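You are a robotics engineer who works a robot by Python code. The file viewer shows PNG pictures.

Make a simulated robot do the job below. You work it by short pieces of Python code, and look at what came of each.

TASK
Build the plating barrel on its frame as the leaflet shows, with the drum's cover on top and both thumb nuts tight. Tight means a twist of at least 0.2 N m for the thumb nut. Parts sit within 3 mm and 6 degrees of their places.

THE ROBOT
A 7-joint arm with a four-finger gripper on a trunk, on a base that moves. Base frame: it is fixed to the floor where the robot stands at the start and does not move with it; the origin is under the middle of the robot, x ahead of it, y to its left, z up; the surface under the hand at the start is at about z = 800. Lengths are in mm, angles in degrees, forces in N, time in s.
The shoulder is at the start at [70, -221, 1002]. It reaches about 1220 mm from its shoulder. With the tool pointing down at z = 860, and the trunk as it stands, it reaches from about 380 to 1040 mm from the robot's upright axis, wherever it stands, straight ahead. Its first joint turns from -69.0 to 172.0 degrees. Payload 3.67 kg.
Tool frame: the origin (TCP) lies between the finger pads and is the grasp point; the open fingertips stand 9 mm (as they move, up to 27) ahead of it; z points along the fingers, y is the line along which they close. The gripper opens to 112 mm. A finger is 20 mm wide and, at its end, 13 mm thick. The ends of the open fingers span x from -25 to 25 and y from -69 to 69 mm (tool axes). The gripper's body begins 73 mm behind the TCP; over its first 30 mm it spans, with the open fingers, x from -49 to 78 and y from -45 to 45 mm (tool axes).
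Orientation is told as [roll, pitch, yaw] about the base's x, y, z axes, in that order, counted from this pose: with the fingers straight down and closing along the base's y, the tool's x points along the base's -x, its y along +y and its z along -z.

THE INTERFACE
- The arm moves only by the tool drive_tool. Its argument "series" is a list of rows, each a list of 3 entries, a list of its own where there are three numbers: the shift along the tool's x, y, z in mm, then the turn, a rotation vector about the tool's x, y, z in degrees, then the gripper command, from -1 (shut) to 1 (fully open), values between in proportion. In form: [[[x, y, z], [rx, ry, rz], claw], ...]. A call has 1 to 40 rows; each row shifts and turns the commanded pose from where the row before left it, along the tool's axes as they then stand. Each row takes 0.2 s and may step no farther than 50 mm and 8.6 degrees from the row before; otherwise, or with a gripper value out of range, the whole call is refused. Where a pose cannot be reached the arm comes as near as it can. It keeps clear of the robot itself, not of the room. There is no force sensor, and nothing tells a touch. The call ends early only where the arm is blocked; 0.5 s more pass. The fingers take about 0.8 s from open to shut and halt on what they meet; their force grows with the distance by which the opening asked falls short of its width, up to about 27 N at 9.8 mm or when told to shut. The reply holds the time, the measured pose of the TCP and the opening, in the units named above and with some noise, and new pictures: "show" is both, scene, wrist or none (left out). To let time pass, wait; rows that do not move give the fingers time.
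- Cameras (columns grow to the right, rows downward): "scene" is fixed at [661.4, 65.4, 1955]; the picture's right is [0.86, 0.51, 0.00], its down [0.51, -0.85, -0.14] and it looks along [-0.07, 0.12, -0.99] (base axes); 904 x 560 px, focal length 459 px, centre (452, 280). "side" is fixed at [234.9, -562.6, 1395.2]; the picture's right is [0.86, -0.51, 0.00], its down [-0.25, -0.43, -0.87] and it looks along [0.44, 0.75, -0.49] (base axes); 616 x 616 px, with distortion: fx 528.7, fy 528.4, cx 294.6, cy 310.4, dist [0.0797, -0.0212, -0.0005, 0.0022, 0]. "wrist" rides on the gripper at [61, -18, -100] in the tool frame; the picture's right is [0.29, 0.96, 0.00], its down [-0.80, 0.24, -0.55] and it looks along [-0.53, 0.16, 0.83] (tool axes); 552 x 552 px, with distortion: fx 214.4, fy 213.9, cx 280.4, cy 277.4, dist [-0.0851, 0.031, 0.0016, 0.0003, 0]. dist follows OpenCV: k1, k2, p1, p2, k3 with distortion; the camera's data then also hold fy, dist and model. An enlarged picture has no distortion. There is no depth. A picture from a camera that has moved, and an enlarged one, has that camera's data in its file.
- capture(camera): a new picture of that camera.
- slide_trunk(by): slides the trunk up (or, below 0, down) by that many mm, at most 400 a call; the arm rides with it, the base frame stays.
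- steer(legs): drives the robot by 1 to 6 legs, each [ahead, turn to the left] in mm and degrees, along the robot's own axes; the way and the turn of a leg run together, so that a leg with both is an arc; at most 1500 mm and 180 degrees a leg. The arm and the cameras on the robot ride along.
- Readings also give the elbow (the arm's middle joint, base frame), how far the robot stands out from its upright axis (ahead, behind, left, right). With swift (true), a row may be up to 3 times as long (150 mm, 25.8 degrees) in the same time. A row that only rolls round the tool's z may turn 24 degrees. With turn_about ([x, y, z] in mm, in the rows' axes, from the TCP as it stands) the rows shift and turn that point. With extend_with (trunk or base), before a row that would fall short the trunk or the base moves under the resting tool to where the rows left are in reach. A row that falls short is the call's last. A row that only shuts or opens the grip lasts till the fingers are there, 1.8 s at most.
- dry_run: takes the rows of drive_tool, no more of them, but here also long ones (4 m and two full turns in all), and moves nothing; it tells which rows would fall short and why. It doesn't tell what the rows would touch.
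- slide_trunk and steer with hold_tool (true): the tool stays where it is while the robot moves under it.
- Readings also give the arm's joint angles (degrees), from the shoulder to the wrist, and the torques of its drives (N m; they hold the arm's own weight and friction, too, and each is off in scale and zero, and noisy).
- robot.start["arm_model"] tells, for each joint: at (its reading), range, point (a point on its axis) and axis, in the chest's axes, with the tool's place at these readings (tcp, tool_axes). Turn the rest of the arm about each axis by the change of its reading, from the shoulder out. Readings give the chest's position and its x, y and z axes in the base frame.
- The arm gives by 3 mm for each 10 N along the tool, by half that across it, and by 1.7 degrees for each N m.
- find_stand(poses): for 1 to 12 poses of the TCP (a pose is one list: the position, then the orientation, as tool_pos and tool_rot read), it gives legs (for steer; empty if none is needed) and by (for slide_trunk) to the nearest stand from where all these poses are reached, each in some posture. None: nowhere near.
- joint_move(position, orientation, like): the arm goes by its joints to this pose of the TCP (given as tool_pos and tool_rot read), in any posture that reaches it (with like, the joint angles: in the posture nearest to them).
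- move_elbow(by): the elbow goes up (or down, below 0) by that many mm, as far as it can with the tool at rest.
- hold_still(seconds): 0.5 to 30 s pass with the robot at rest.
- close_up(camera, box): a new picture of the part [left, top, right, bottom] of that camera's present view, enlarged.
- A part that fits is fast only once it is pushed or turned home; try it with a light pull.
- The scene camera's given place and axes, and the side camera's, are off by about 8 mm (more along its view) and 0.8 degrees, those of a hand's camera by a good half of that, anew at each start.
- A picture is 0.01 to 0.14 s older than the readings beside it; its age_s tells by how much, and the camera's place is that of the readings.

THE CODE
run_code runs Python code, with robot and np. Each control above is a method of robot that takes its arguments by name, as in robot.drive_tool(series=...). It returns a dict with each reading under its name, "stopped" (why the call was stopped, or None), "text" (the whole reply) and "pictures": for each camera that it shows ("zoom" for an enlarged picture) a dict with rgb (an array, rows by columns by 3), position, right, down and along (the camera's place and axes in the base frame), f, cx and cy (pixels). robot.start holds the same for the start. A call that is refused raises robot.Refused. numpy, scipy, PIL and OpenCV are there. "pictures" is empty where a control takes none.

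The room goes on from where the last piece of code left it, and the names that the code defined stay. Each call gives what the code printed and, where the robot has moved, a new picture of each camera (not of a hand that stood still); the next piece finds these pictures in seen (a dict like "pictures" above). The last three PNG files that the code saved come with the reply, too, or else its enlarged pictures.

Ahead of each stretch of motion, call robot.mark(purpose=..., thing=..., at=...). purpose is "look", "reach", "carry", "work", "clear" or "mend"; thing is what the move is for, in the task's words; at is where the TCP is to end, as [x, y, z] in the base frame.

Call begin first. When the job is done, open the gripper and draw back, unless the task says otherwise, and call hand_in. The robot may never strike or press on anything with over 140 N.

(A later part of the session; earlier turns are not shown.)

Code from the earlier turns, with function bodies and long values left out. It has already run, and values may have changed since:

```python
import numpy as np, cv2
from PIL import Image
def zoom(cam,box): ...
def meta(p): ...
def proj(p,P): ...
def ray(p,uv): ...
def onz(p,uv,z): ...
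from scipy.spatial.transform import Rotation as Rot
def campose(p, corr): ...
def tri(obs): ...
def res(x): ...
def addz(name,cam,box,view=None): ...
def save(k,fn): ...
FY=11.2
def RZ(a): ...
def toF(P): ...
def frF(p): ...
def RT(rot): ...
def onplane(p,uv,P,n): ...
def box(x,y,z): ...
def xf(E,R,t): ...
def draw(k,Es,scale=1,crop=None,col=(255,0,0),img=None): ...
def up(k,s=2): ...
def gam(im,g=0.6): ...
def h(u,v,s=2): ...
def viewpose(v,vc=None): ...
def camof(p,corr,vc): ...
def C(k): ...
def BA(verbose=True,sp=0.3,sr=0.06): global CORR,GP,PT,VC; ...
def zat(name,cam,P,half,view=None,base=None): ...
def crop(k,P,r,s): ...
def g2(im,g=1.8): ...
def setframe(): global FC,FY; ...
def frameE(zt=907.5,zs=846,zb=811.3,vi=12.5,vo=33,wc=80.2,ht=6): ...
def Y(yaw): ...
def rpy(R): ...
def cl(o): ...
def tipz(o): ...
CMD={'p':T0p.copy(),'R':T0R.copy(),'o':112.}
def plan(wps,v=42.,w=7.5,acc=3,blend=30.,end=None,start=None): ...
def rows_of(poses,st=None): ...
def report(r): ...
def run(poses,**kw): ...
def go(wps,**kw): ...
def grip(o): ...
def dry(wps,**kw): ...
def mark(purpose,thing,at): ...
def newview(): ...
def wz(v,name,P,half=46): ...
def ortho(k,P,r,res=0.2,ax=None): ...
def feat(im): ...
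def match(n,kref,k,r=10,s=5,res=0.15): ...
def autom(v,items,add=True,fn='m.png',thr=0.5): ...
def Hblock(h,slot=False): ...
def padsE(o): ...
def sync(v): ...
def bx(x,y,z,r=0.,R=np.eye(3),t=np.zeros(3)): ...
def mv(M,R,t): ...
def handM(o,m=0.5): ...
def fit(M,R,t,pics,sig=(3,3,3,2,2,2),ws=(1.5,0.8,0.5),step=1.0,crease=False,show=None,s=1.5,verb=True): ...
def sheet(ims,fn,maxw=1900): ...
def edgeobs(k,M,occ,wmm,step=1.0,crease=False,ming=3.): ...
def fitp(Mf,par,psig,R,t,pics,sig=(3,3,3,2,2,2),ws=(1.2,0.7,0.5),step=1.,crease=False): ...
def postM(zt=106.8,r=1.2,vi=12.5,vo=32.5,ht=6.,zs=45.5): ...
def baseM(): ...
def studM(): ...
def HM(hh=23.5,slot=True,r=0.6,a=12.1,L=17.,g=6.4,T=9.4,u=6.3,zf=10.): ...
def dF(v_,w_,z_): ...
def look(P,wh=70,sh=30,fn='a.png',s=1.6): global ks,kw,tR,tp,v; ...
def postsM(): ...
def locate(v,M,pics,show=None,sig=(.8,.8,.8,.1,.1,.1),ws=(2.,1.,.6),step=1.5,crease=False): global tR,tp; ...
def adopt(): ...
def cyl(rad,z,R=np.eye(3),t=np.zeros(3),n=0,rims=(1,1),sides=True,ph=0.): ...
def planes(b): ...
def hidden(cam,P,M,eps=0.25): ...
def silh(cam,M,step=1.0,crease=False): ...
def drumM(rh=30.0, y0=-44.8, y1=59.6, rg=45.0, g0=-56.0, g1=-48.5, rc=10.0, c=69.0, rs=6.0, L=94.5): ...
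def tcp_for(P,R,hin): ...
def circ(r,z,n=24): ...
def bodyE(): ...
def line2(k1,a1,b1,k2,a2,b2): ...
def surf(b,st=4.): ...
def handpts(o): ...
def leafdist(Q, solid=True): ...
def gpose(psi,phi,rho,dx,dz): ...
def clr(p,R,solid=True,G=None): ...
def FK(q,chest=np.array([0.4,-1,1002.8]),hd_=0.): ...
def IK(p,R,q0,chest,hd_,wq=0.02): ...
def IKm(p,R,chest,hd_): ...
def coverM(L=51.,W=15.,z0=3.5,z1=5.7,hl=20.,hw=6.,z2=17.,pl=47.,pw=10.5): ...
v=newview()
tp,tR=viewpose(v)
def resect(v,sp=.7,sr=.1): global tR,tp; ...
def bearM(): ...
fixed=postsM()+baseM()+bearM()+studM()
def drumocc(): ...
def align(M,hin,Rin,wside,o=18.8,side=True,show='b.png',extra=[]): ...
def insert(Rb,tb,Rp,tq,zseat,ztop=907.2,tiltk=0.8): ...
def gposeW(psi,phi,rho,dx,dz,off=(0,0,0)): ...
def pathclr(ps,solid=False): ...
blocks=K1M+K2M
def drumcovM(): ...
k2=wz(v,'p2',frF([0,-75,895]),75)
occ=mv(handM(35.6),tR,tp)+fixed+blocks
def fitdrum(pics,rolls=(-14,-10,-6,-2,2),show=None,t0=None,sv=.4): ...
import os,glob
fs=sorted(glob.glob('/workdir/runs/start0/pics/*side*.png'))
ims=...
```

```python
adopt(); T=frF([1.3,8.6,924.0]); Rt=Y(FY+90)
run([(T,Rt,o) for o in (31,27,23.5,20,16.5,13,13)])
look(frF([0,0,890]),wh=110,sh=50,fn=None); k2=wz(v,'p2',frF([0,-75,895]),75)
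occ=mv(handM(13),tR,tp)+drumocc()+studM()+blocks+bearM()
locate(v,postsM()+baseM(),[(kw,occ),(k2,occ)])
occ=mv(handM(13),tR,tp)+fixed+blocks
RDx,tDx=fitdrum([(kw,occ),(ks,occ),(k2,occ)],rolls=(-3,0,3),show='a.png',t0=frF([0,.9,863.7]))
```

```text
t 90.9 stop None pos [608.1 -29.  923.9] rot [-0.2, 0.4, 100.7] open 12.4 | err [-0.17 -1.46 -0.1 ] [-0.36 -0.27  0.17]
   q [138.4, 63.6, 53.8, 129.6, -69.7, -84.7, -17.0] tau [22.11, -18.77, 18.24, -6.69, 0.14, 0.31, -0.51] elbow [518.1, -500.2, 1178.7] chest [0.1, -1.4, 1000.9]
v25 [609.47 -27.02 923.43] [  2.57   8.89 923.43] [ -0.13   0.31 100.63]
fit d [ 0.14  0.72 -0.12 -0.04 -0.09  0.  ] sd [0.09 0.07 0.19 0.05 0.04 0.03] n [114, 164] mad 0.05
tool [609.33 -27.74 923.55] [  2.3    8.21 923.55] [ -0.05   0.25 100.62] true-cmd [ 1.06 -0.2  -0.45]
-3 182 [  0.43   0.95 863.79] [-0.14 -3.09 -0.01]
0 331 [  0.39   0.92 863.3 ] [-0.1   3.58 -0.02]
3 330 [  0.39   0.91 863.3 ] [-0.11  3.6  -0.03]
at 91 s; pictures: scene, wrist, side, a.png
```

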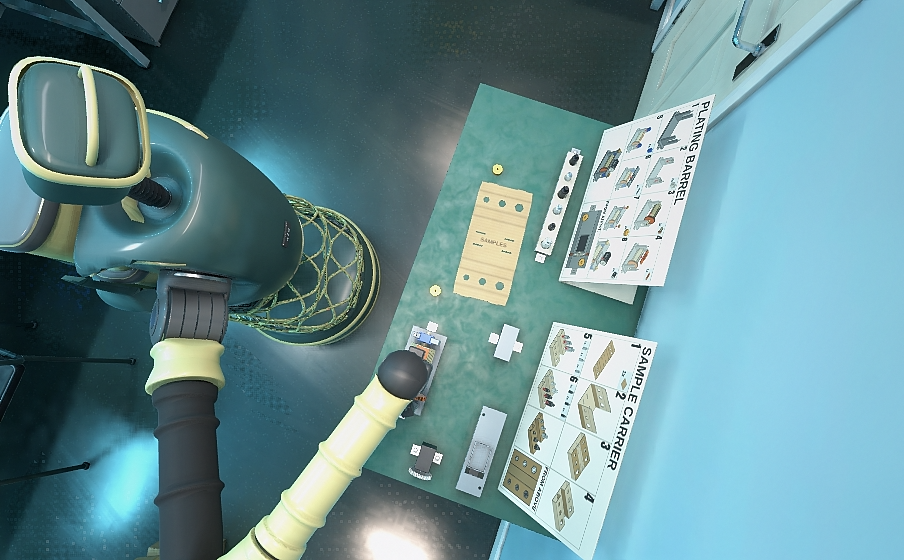

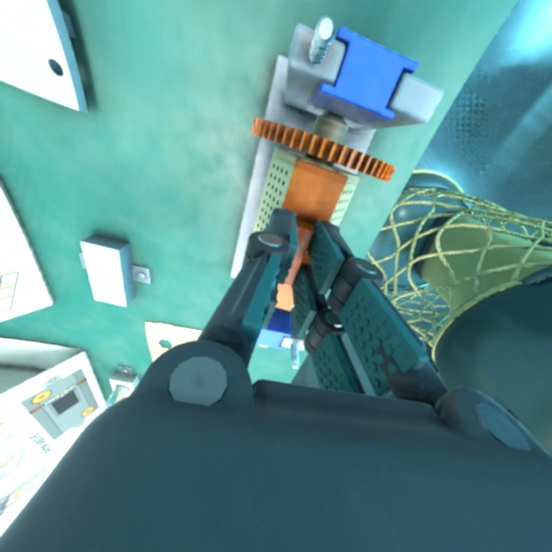

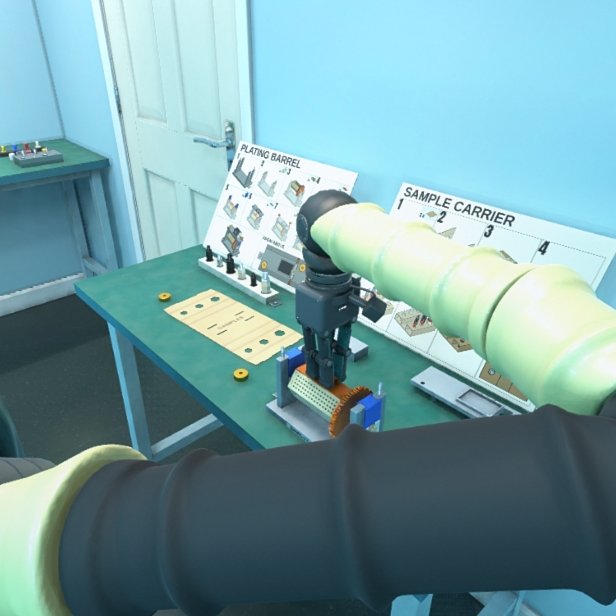

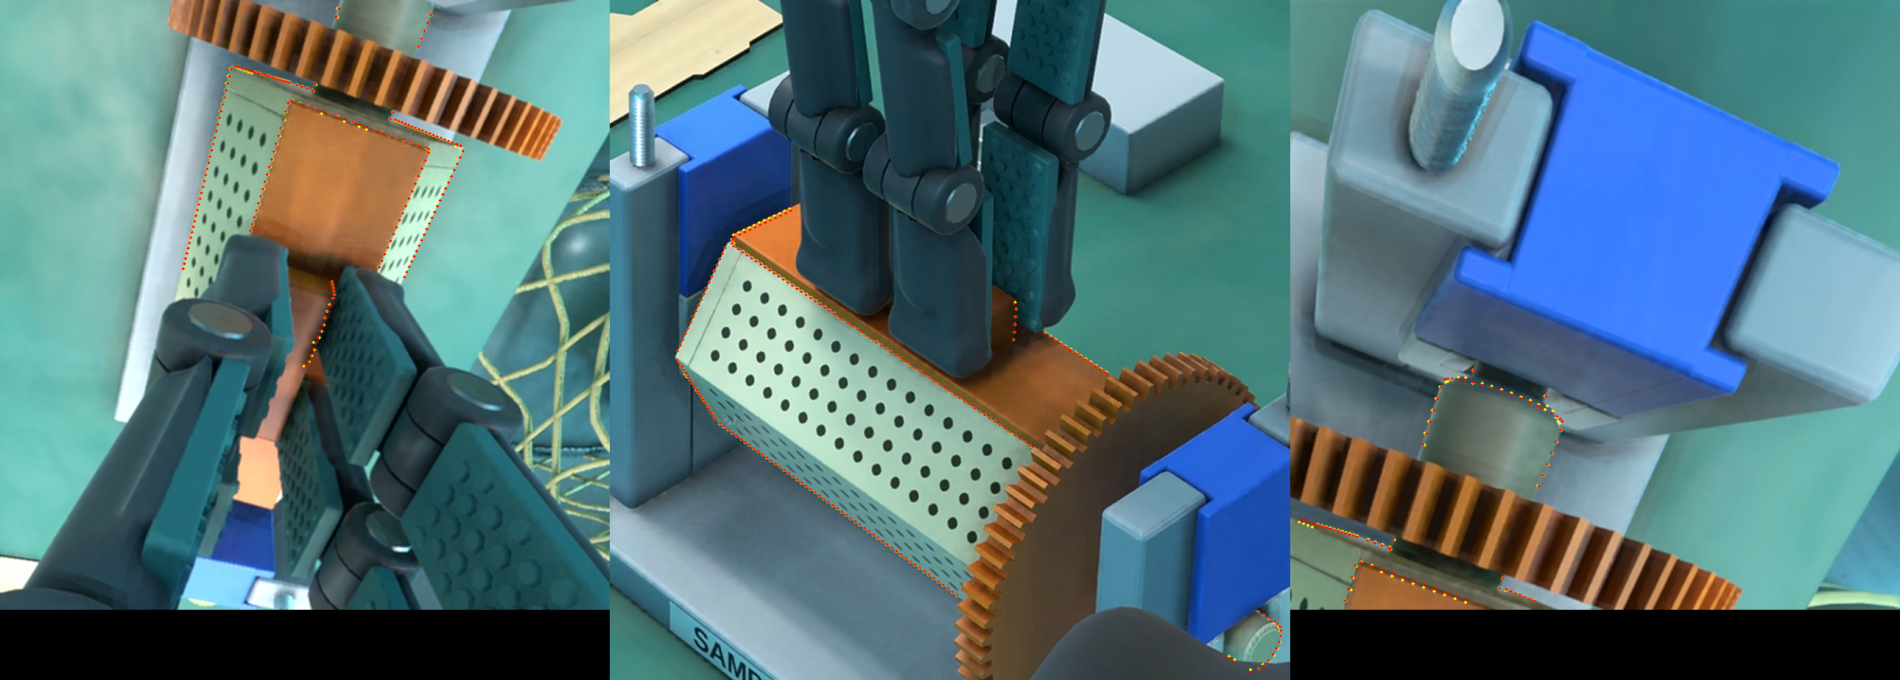

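```python
adopt(); p0=CMD['p'].copy()
run([(p0+dF(-0.8,0,0),CMD['R'],13),(p0+dF(-1.7,0,0),CMD['R'],13),(p0+dF(-1.7,0,0),CMD['R'],13),(p0+dF(-1.7,0,0),CMD['R'],20),(p0+dF(-1.7,0,0),CMD['R'],30),(p0+dF(-1.7,0,0),CMD['R'],30)])
look(frF([0,0,890]),wh=110,sh=50,fn=None); k2=wz(v,'p2',frF([0,-75,895]),75)
occ=mv(handM(30),tR,tp)+drumocc()+studM()+blocks+bearM()
locate(v,postsM()+baseM(),[(kw,occ),(k2,occ)])
occ=mv(handM(30),tR,tp)+fixed+blocks
RDx,tDx=fitdrum([(kw,occ),(ks,occ),(k2,occ)],rolls=(-7,-3,0,3),show='a.png',t0=frF([0,.9,863.6]))
```

```text
t 93.5 stop None pos [605.7 -29.4 924. ] rot [-0.2, 0.4, 100.7] open 29.9 | err [-1.96 -1.35  0.45] [-0.12 -0.17  0.08]
   q [138.5, 63.8, 53.8, 129.9, -69.6, -84.7, -16.8] tau [21.54, -18.84, 18.16, -6.64, 0.14, 0.35, -0.53] elbow [519.3, -499.2, 1180.5] chest [0.1, -1.3, 1000.9]
v26 [604.93 -28.62 924.5 ] [ -2.18   8.14 924.5 ] [ -0.2    0.12 100.74]
fit d [-1.49 -0.28 -0.03 -0.1   0.05 -0.18] sd [0.06 0.07 0.17 0.05 0.03 0.03] n [137, 174] mad 0.09
tool [606.42 -28.34 924.54] [ -0.67   8.15 924.54] [ -0.27   0.03 100.92] true-cmd [-1.24 -0.29  0.99]
-7 179 [ -0.04   0.89 863.76] [-0.04 -8.11  0.17]
-3 181 [ -0.09   0.83 863.89] [ 0.02 -3.8   0.12]
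0 205 [ -0.41   0.8  863.49] [-0.03  2.64  0.29]
3 296 [ -0.02   0.83 863.77] [-0.02  5.96  0.14]
at 94 s; pictures: scene, wrist, side, a.png
```

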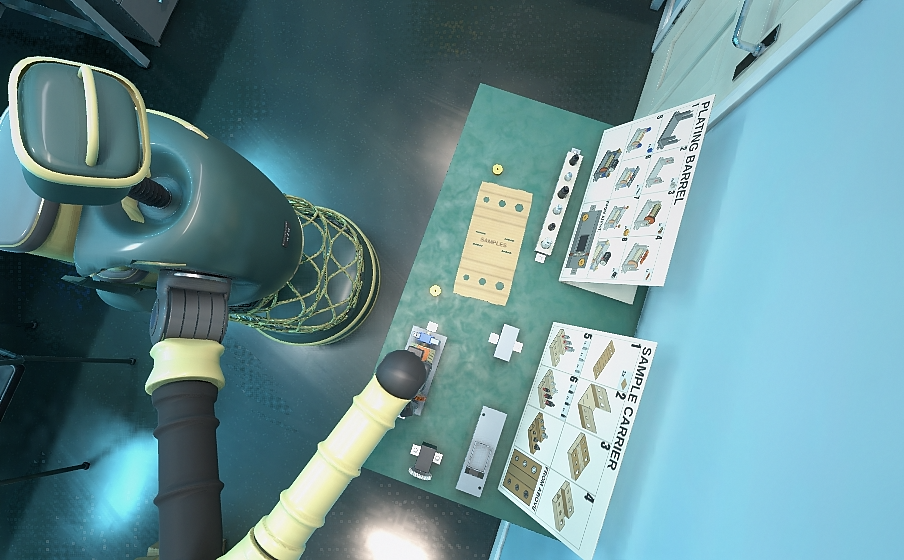

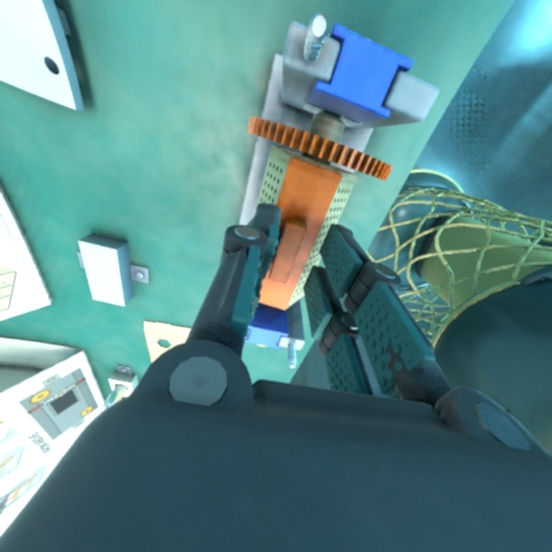

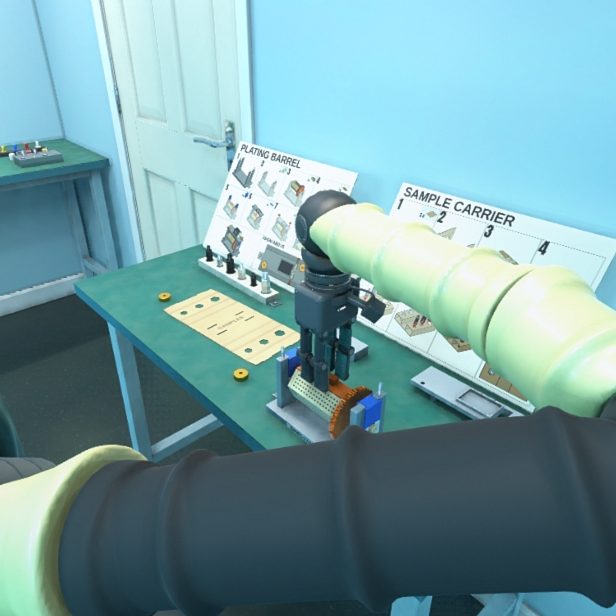

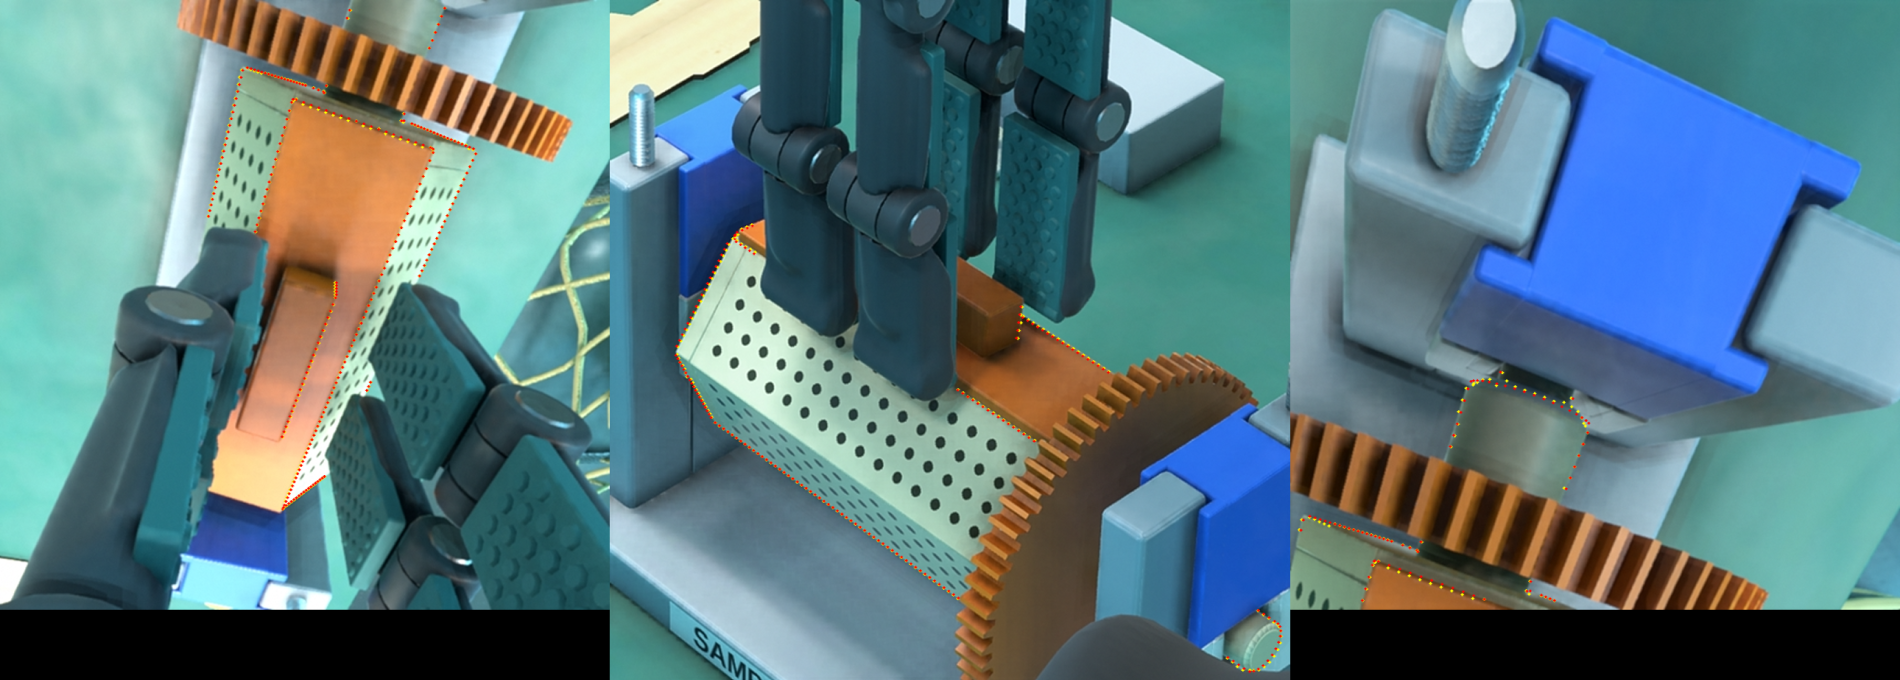

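```python
adopt(); p0=CMD['p'].copy(); v0=toF(p0)[0]
run([(p0+dF(x-v0,0,0),CMD['R'],30) for x in (-3.5,-5.5,-7,-8.2,-9.2,-10,-10.6,-10.9)])
def drumlook(o,rolls,t0=-.5):
    global RDx,tDx,k2
    look(frF([0,0,890]),wh=110,sh=50,fn=None); k2=wz(v,'p2',frF([0,-75,895]),75)
    occ=mv(handM(o),tR,tp)+drumocc()+studM()+blocks+bearM()
    locate(v,postsM()+baseM(),[(kw,occ),(k2,occ)])
    occ=mv(handM(o),tR,tp)+fixed+blocks
    RDx,tDx=fitdrum([(kw,occ),(ks,occ),(k2,occ)],rolls=rolls,show='a.png',t0=frF([t0,.9,863.7]))
drumlook(30,(-6,-3,0,3))
```

```text
t 95.2 stop None pos [596.7 -29.9 923. ] rot [-0.2, 0.4, 100.7] open 29.9 | err [ 0.34  0.31 -1.54] [-0.37  0.   -0.22]
   q [139.1, 64.1, 53.7, 131.2, -69.4, -84.7, -15.9] tau [21.42, -18.67, 17.95, -6.72, 0.19, 0.28, -0.54] elbow [516.4, -502.2, 1177.9] chest [0.1, -1.3, 1000.9]
v27 [596.12 -30.62 924.15] [-11.21   7.79 924.15] [ -0.15   0.19 100.67]
fit d [-0.05 -0.85 -0.43 -0.12  0.15 -0.17] sd [0.06 0.06 0.15 0.05 0.03 0.02] n [117, 182] mad 0.08
tool [596.17 -29.77 924.58] [-11.01   8.62 924.58] [ -0.32   0.1  100.84] true-cmd [-0.19  0.44  0.04]
-6 360 [ -0.89   0.52 863.75] [ 0.01 -1.5   0.11]
-3 374 [ -0.85   0.52 863.79] [ 0.   -1.24  0.1 ]
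0 372 [ -0.85   0.52 863.79] [ 0.01 -1.24  0.1 ]
3 277 [ -0.58   0.53 863.79] [0.07 0.52 0.07]
at 96 s; pictures: scene, wrist, side, a.png
```

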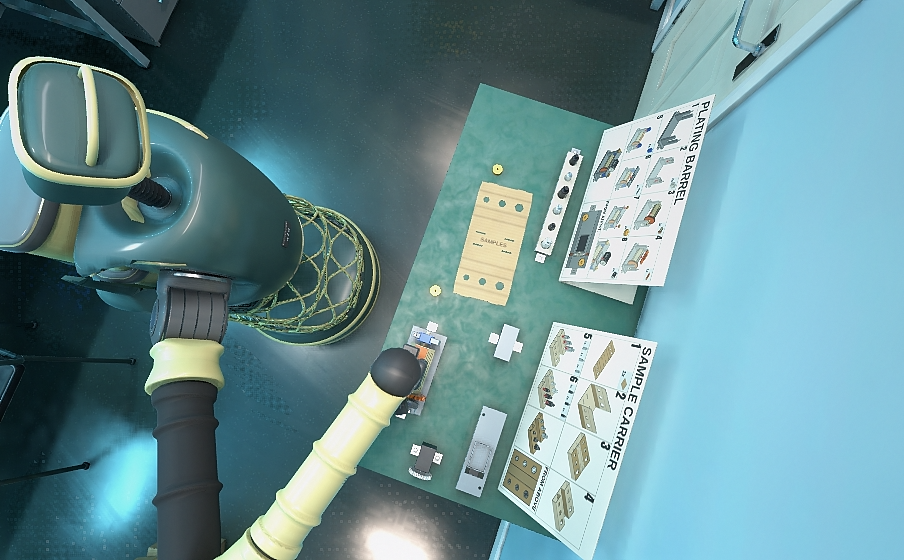

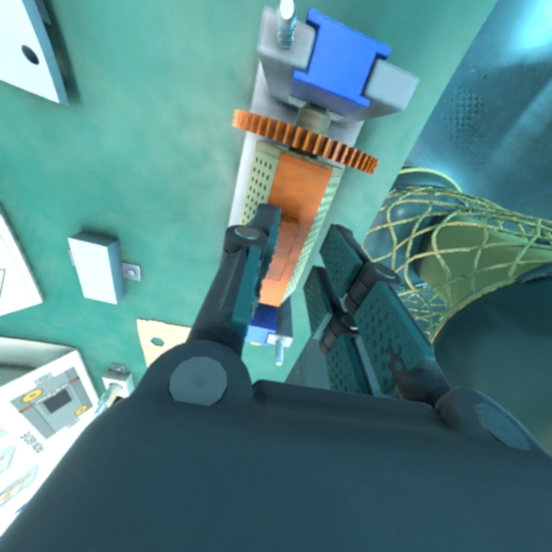

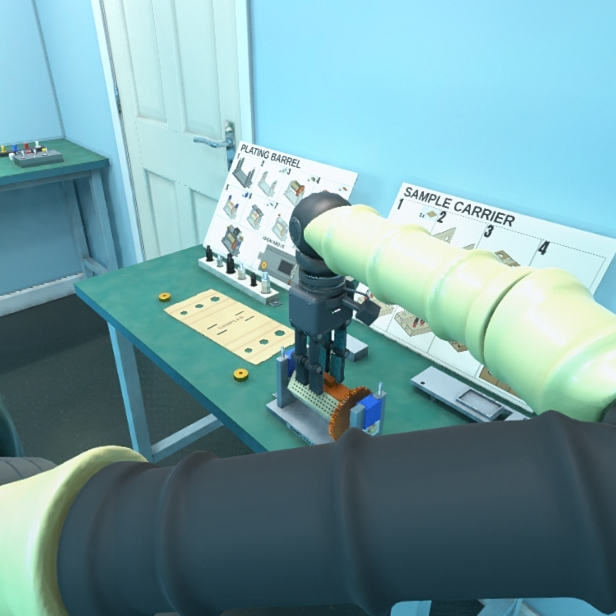

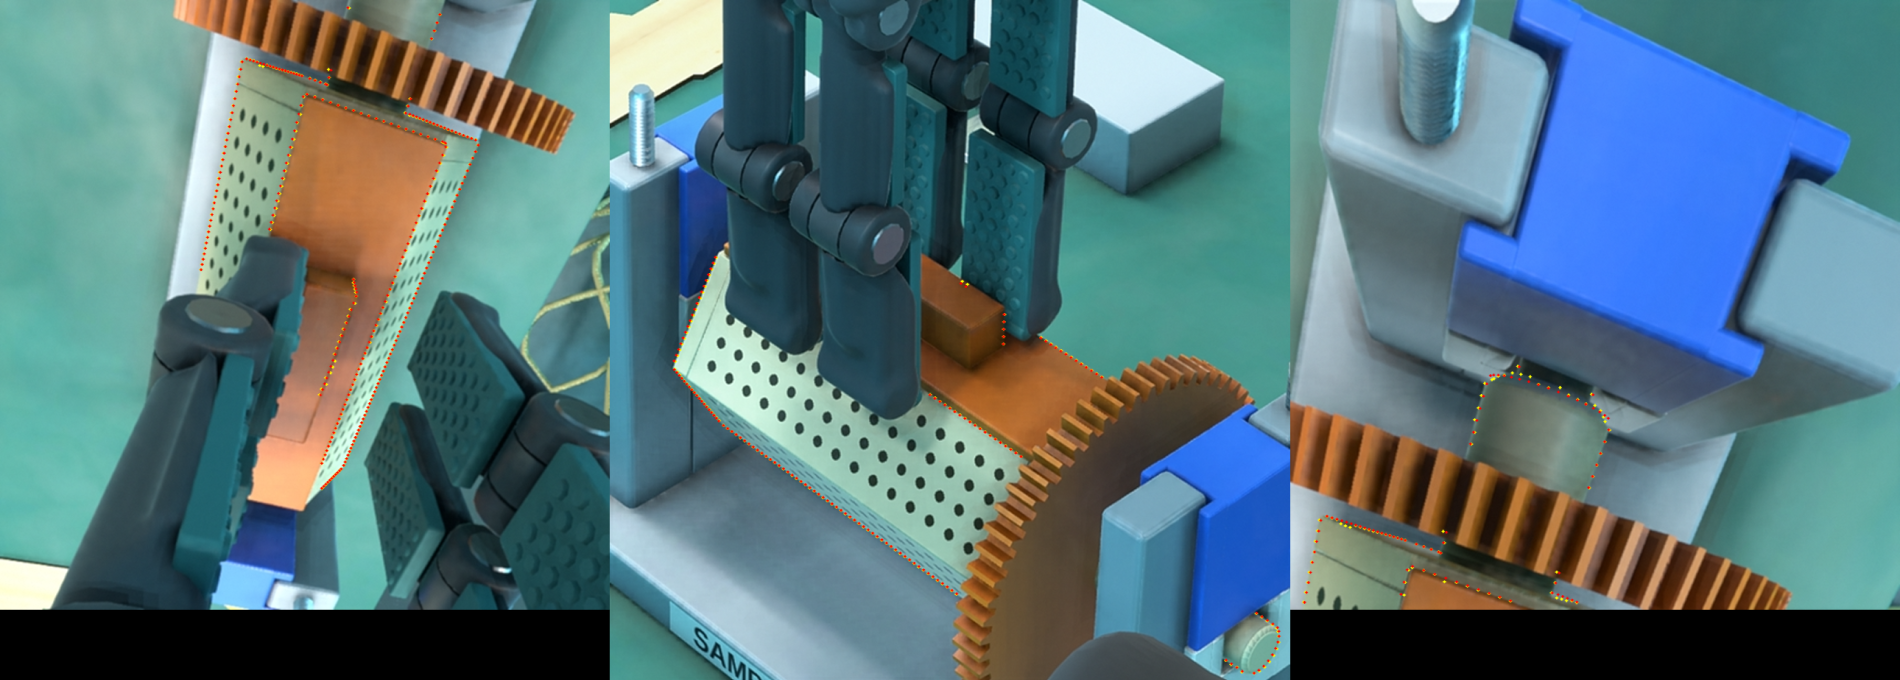

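```python
adopt(); p0=CMD['p'].copy(); p1=p0+dF(-0.6,0,0)
run([(p0+dF(-0.3,0,0),CMD['R'],30),(p1,CMD['R'],30),(p1,CMD['R'],30),(p1,CMD['R'],44),(p1,CMD['R'],44)])
drumlook(44,(-3,0,4))
zat('d_pl2','side',[840,-120,820],70); zat('s_pl2','scene',[840,-120,820],48)
sheet([up('s_pl2',1.2),up('d_plate',1.3)],'b.png')
```

```text
t 98.0 stop None pos [596.7 -30.5 923.5] rot [-0.2, 0.3, 100.7] open 44.1 | err [ 1.12 -0.62 -1.08] [-0.22  0.08 -0.14]
   q [139.1, 64.2, 53.6, 131.3, -69.5, -84.7, -15.9] tau [21.15, -19.11, 17.86, -6.66, 0.12, 0.32, -0.54] elbow [519.9, -503.6, 1176.8] chest [0.1, -1.3, 1000.9]
v28 [596.21 -30.21 922.29] [-11.04   8.17 922.29] [ -0.21   0.14 100.66]
fit d [ 0.56  0.15 -1.59 -0.08  0.09 -0.19] sd [0.06 0.06 0.15 0.05 0.03 0.02] n [113, 169] mad 0.07
tool [595.65 -30.37 923.87] [-11.62   8.12 923.87] [ -0.31   0.08 100.85] true-cmd [ 0.08 -0.49 -0.71]
-3 336 [ -1.07   0.82 863.99] [ 0.04 -5.59  0.07]
0 231 [ -0.26   0.39 864.12] [ 0.17 -0.84 -0.18]
4 170 [  0.14   0.37 863.68] [0.05 3.4  0.01]
at 98 s; pictures: scene, wrist, side, a.png, b.png
```

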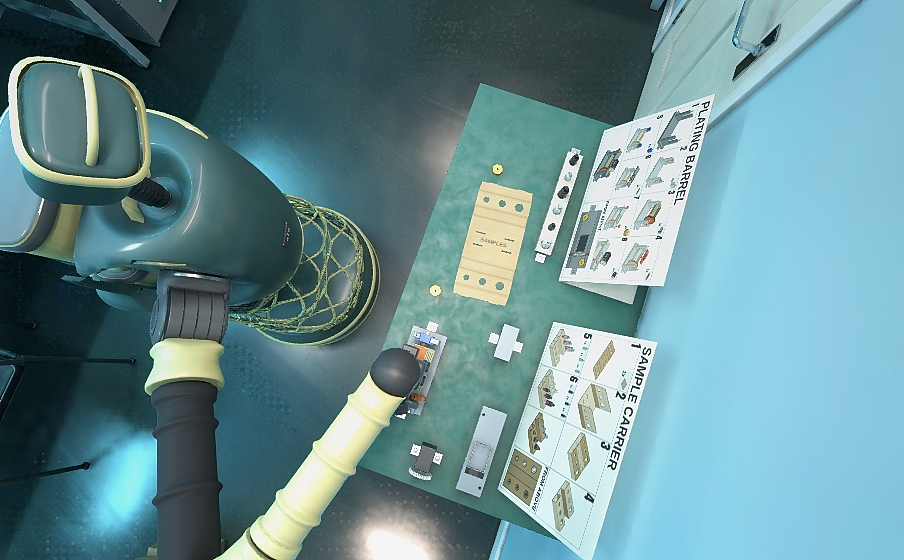

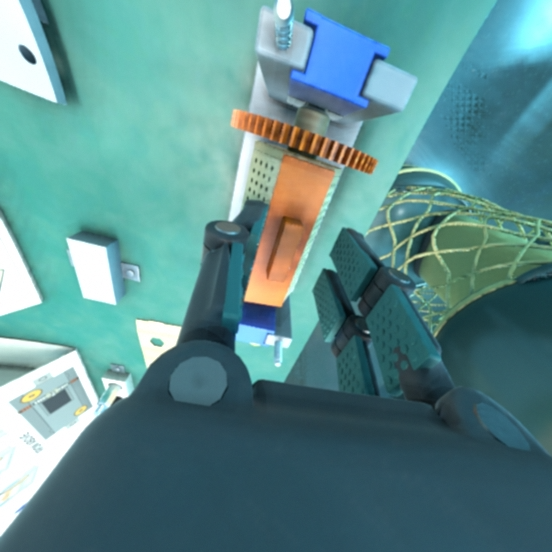

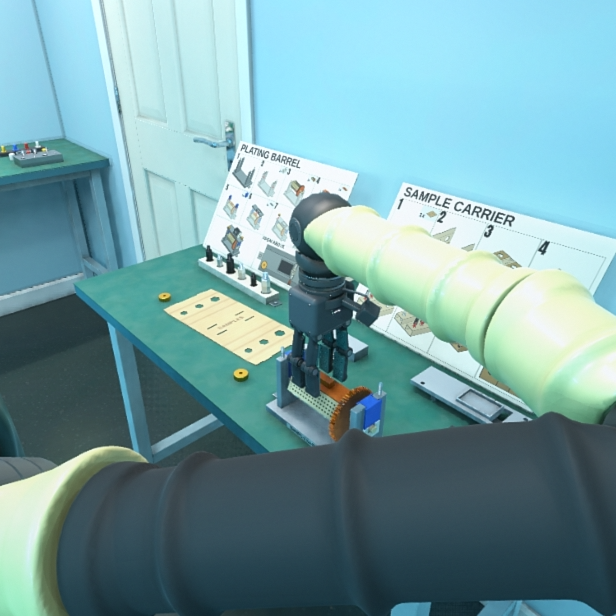

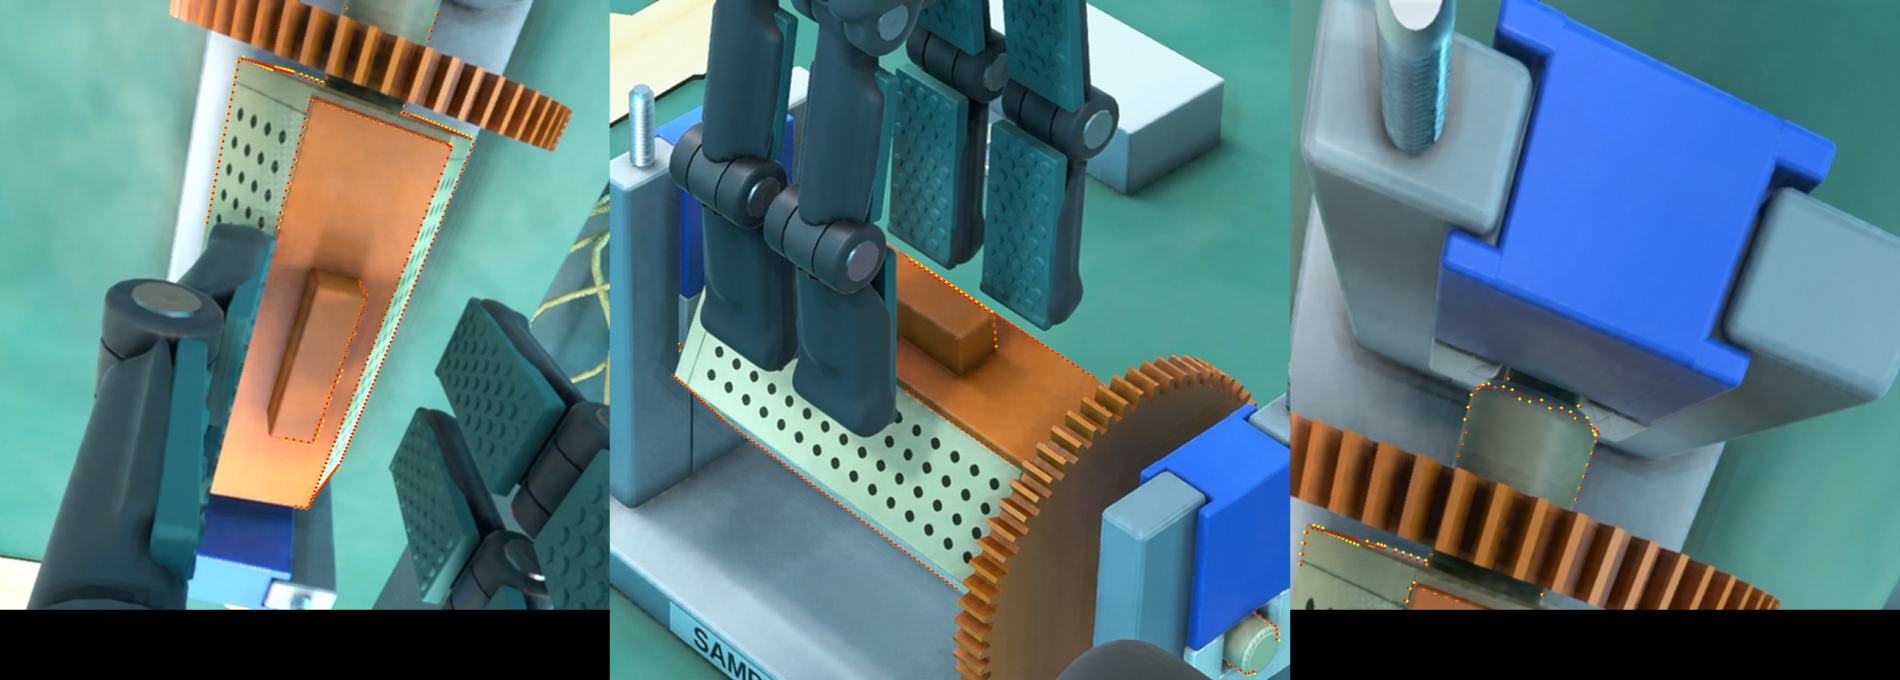

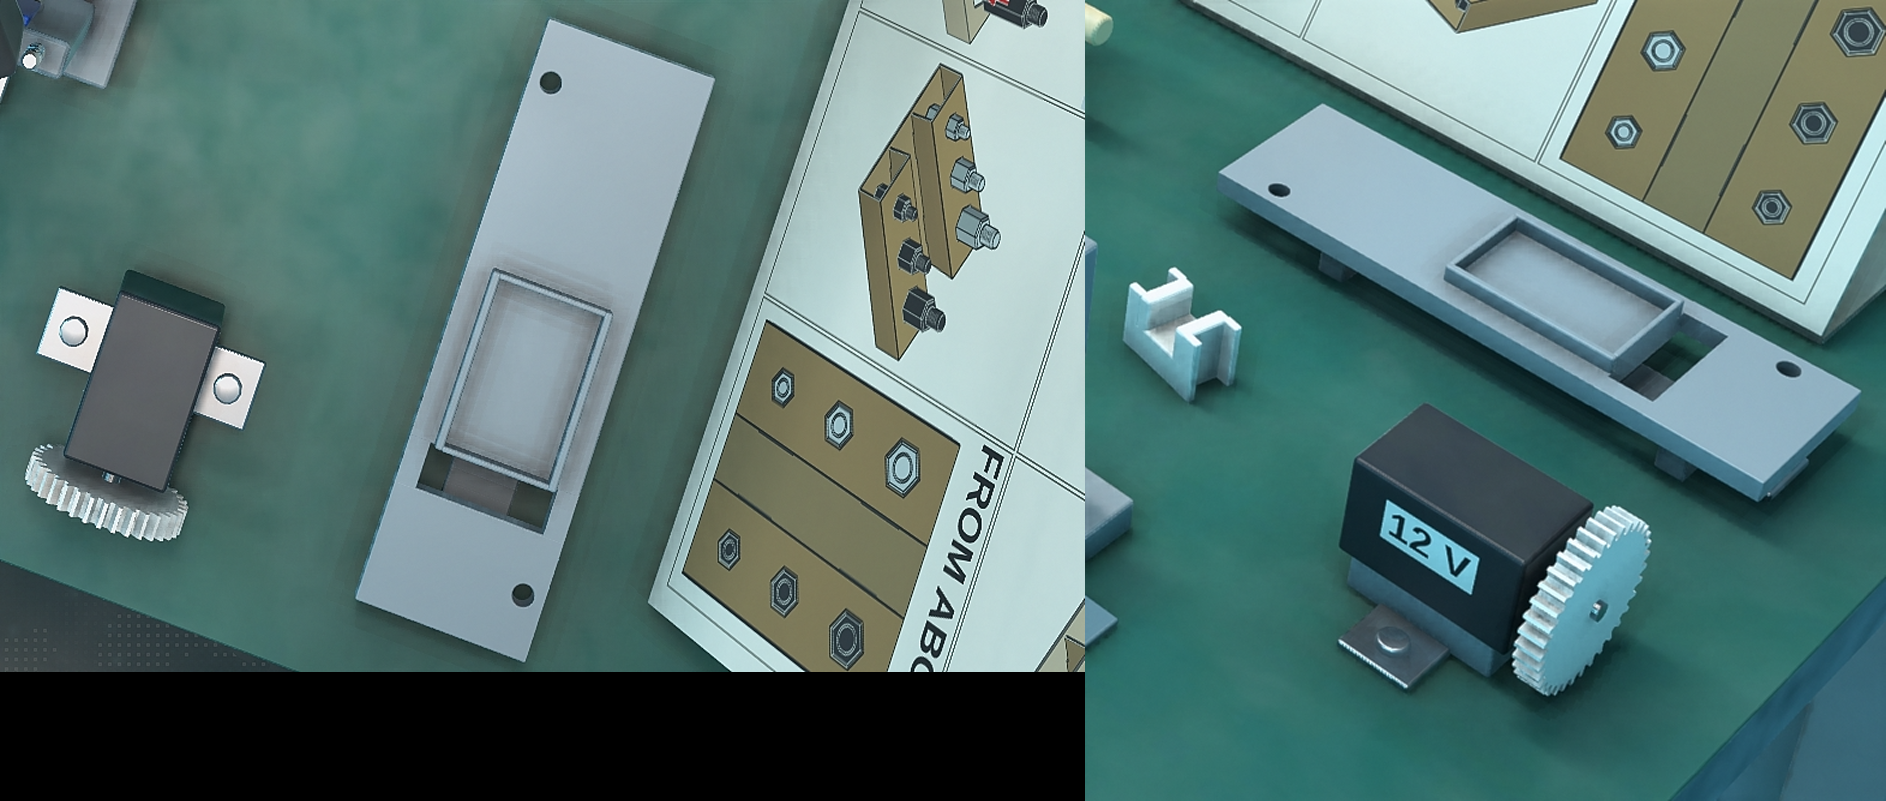

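```python
adopt(); p0=CMD['p'].copy(); R_=CMD['R'].copy()
run([(p0,R_,o) for o in (34,28,24.5,21.3,21.3)]+[(p0+dF(x,0,0),R_,o) for x,o in ((3,26),(8,32),(12.5,36),(14.6,38))])
drumlook(38,(-12,-9,-6),-1)
```

```text
t 101.1 stop None pos [609.2 -29.5 924.4] rot [0.1, 0.0, 100.8] open 37.8 | err [-0.81 -1.8   0.53] [ 0.    0.42 -0.05]
   q [137.9, 63.9, 54.3, 129.4, -69.6, -84.8, -17.2] tau [21.64, -18.92, 18.0, -6.3, 0.15, 0.38, -0.47] elbow [523.8, -501.4, 1175.0] chest [0.1, -1.3, 1000.4]
v29 [609.91 -27.53 923.78] [  2.91   8.31 923.78] [  0.09  -0.14 100.66]
fit d [ 0.14  0.31  0.1  -0.05  0.05 -0.26] sd [0.06 0.08 0.17 0.05 0.04 0.03] n [124, 168] mad 0.07
tool [609.77 -27.84 923.68] [  2.72   8.03 923.68] [  0.04  -0.18 100.91] true-cmd [-0.24 -0.14 -0.2 ]
-12 316 [ -0.82   0.45 863.86] [  0.05 -12.03   0.18]
-9 319 [ -0.85   0.43 863.84] [  0.07 -11.96   0.16]
-6 205 [ -1.25   0.43 863.34] [ 0.07 -8.63  0.37]
at 101 s; pictures: scene, wrist, side, a.png
```

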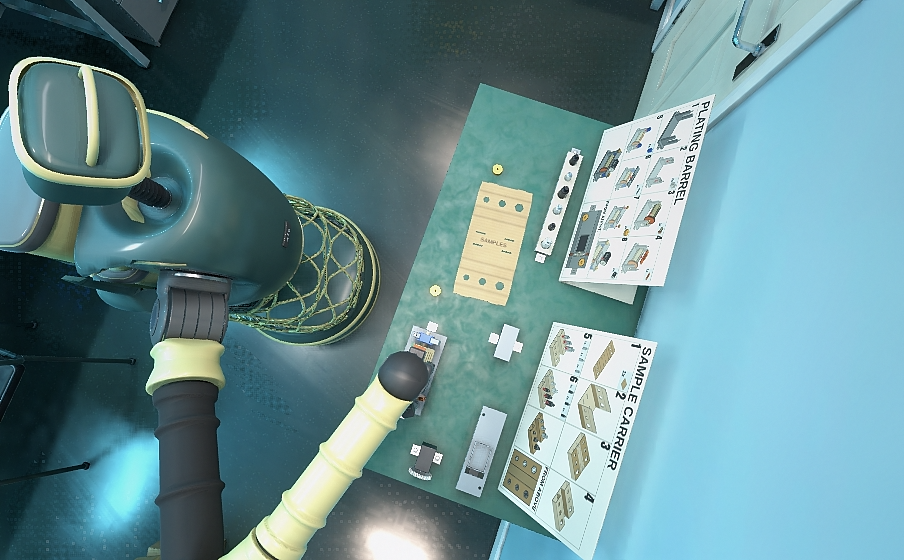

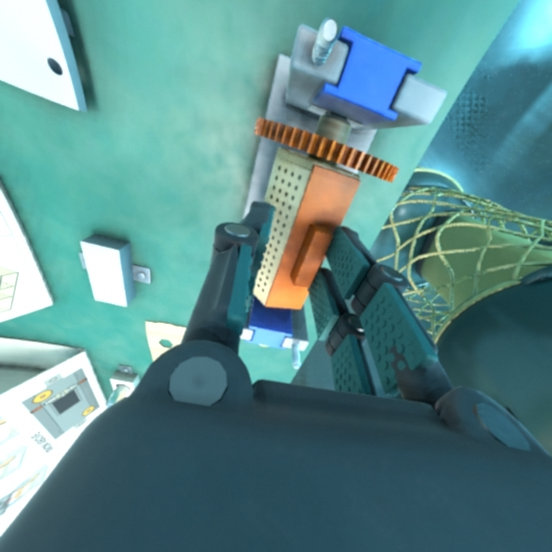

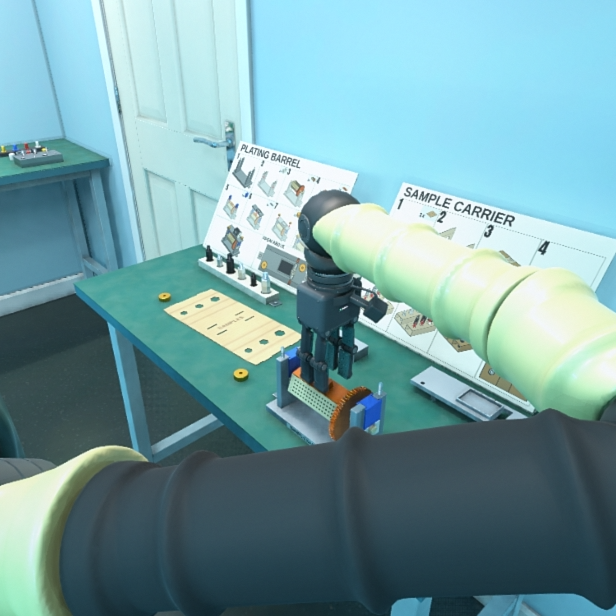

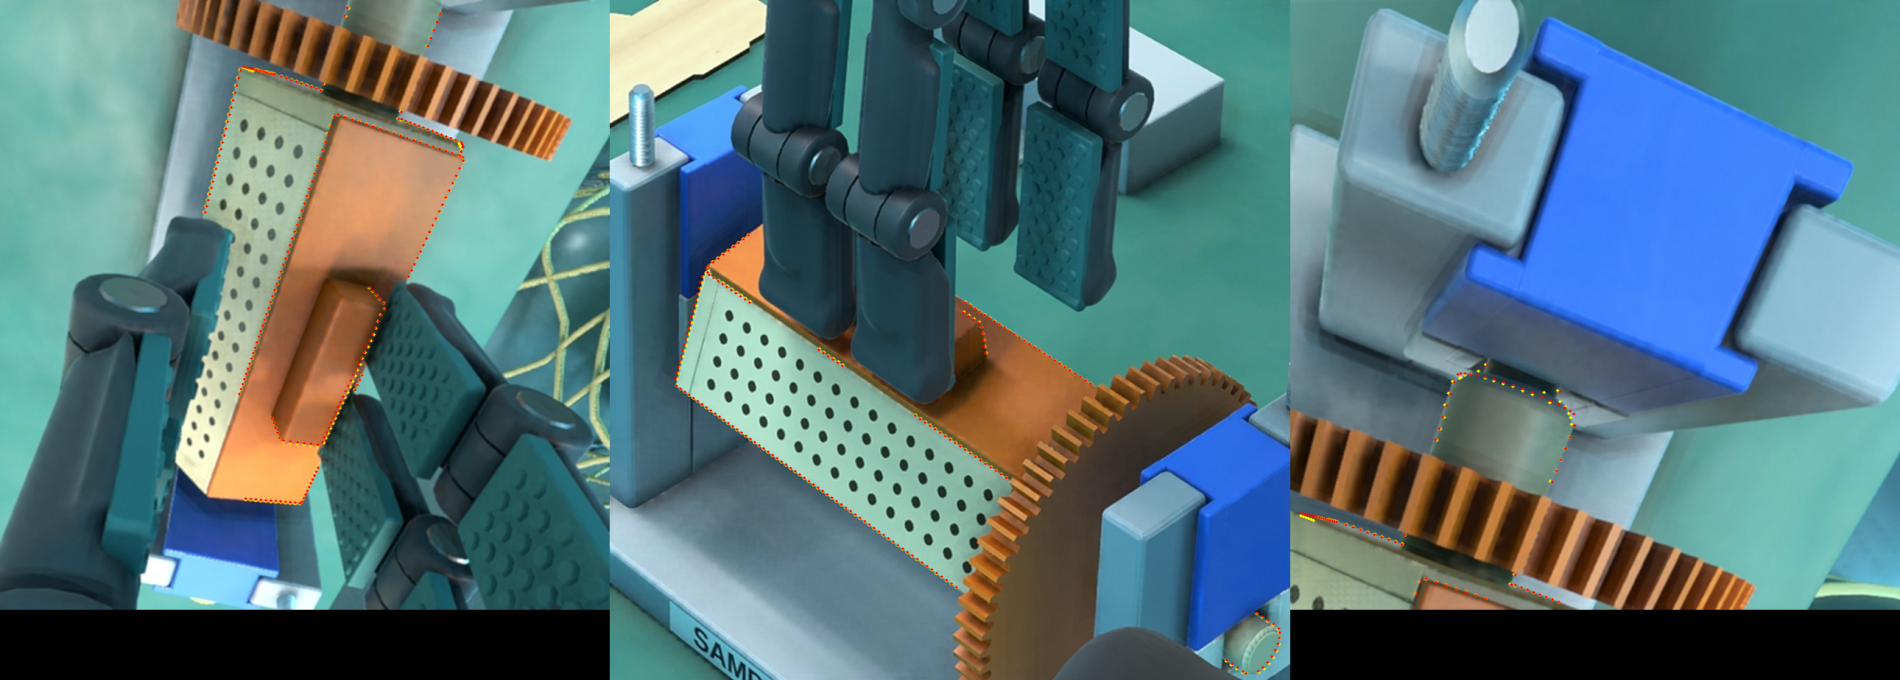

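```python
adopt(); p0=CMD['p'].copy(); R_=CMD['R'].copy()
xs=(1.5,3.3,5.1,6.8,8.2,9.3,10.2,10.9,11.4,11.7,11.7)
run([(p0+dF(x,0,0),R_,38) for x in xs]+[(p0+dF(11.7,0,0),R_,50)]*2)
drumlook(50,(-3,0,3,6),0.)
```

```text
t 103.9 stop None pos [621.9 -25.5 922.8] rot [0.1, 0.0, 100.2] open 50.2 | err [ 0.63  0.2  -0.88] [-0.19  0.03 -0.71]
   q [137.6, 63.2, 54.0, 127.8, -69.6, -84.5, -17.9] tau [22.72, -18.16, 18.44, -6.58, 0.13, 0.34, -0.53] elbow [522.8, -498.3, 1177.0] chest [0.1, -1.3, 1000.4]
v30 [622.13 -24.6  923.13] [ 15.47   8.95 923.13] [  0.14  -0.08 100.18]
fit d [ 0.23  0.17 -0.45 -0.06 -0.05 -0.27] sd [0.07 0.08 0.12 0.05 0.03 0.04] n [111, 157] mad 0.05
tool [621.91 -24.77 923.58] [ 15.21   8.83 923.58] [  0.18  -0.15 100.45] true-cmd [ 0.64  0.93 -0.1 ]
-3 254 [  0.5    0.34 863.57] [-0.18 -3.61  0.17]
0 221 [  0.35   0.39 863.87] [-0.27  0.4   0.27]
3 344 [  0.34   0.36 863.59] [-0.29  5.98  0.19]
6 359 [  0.31   0.28 863.5 ] [-0.11  6.18  0.15]
at 104 s; pictures: scene, wrist, side, a.png
```

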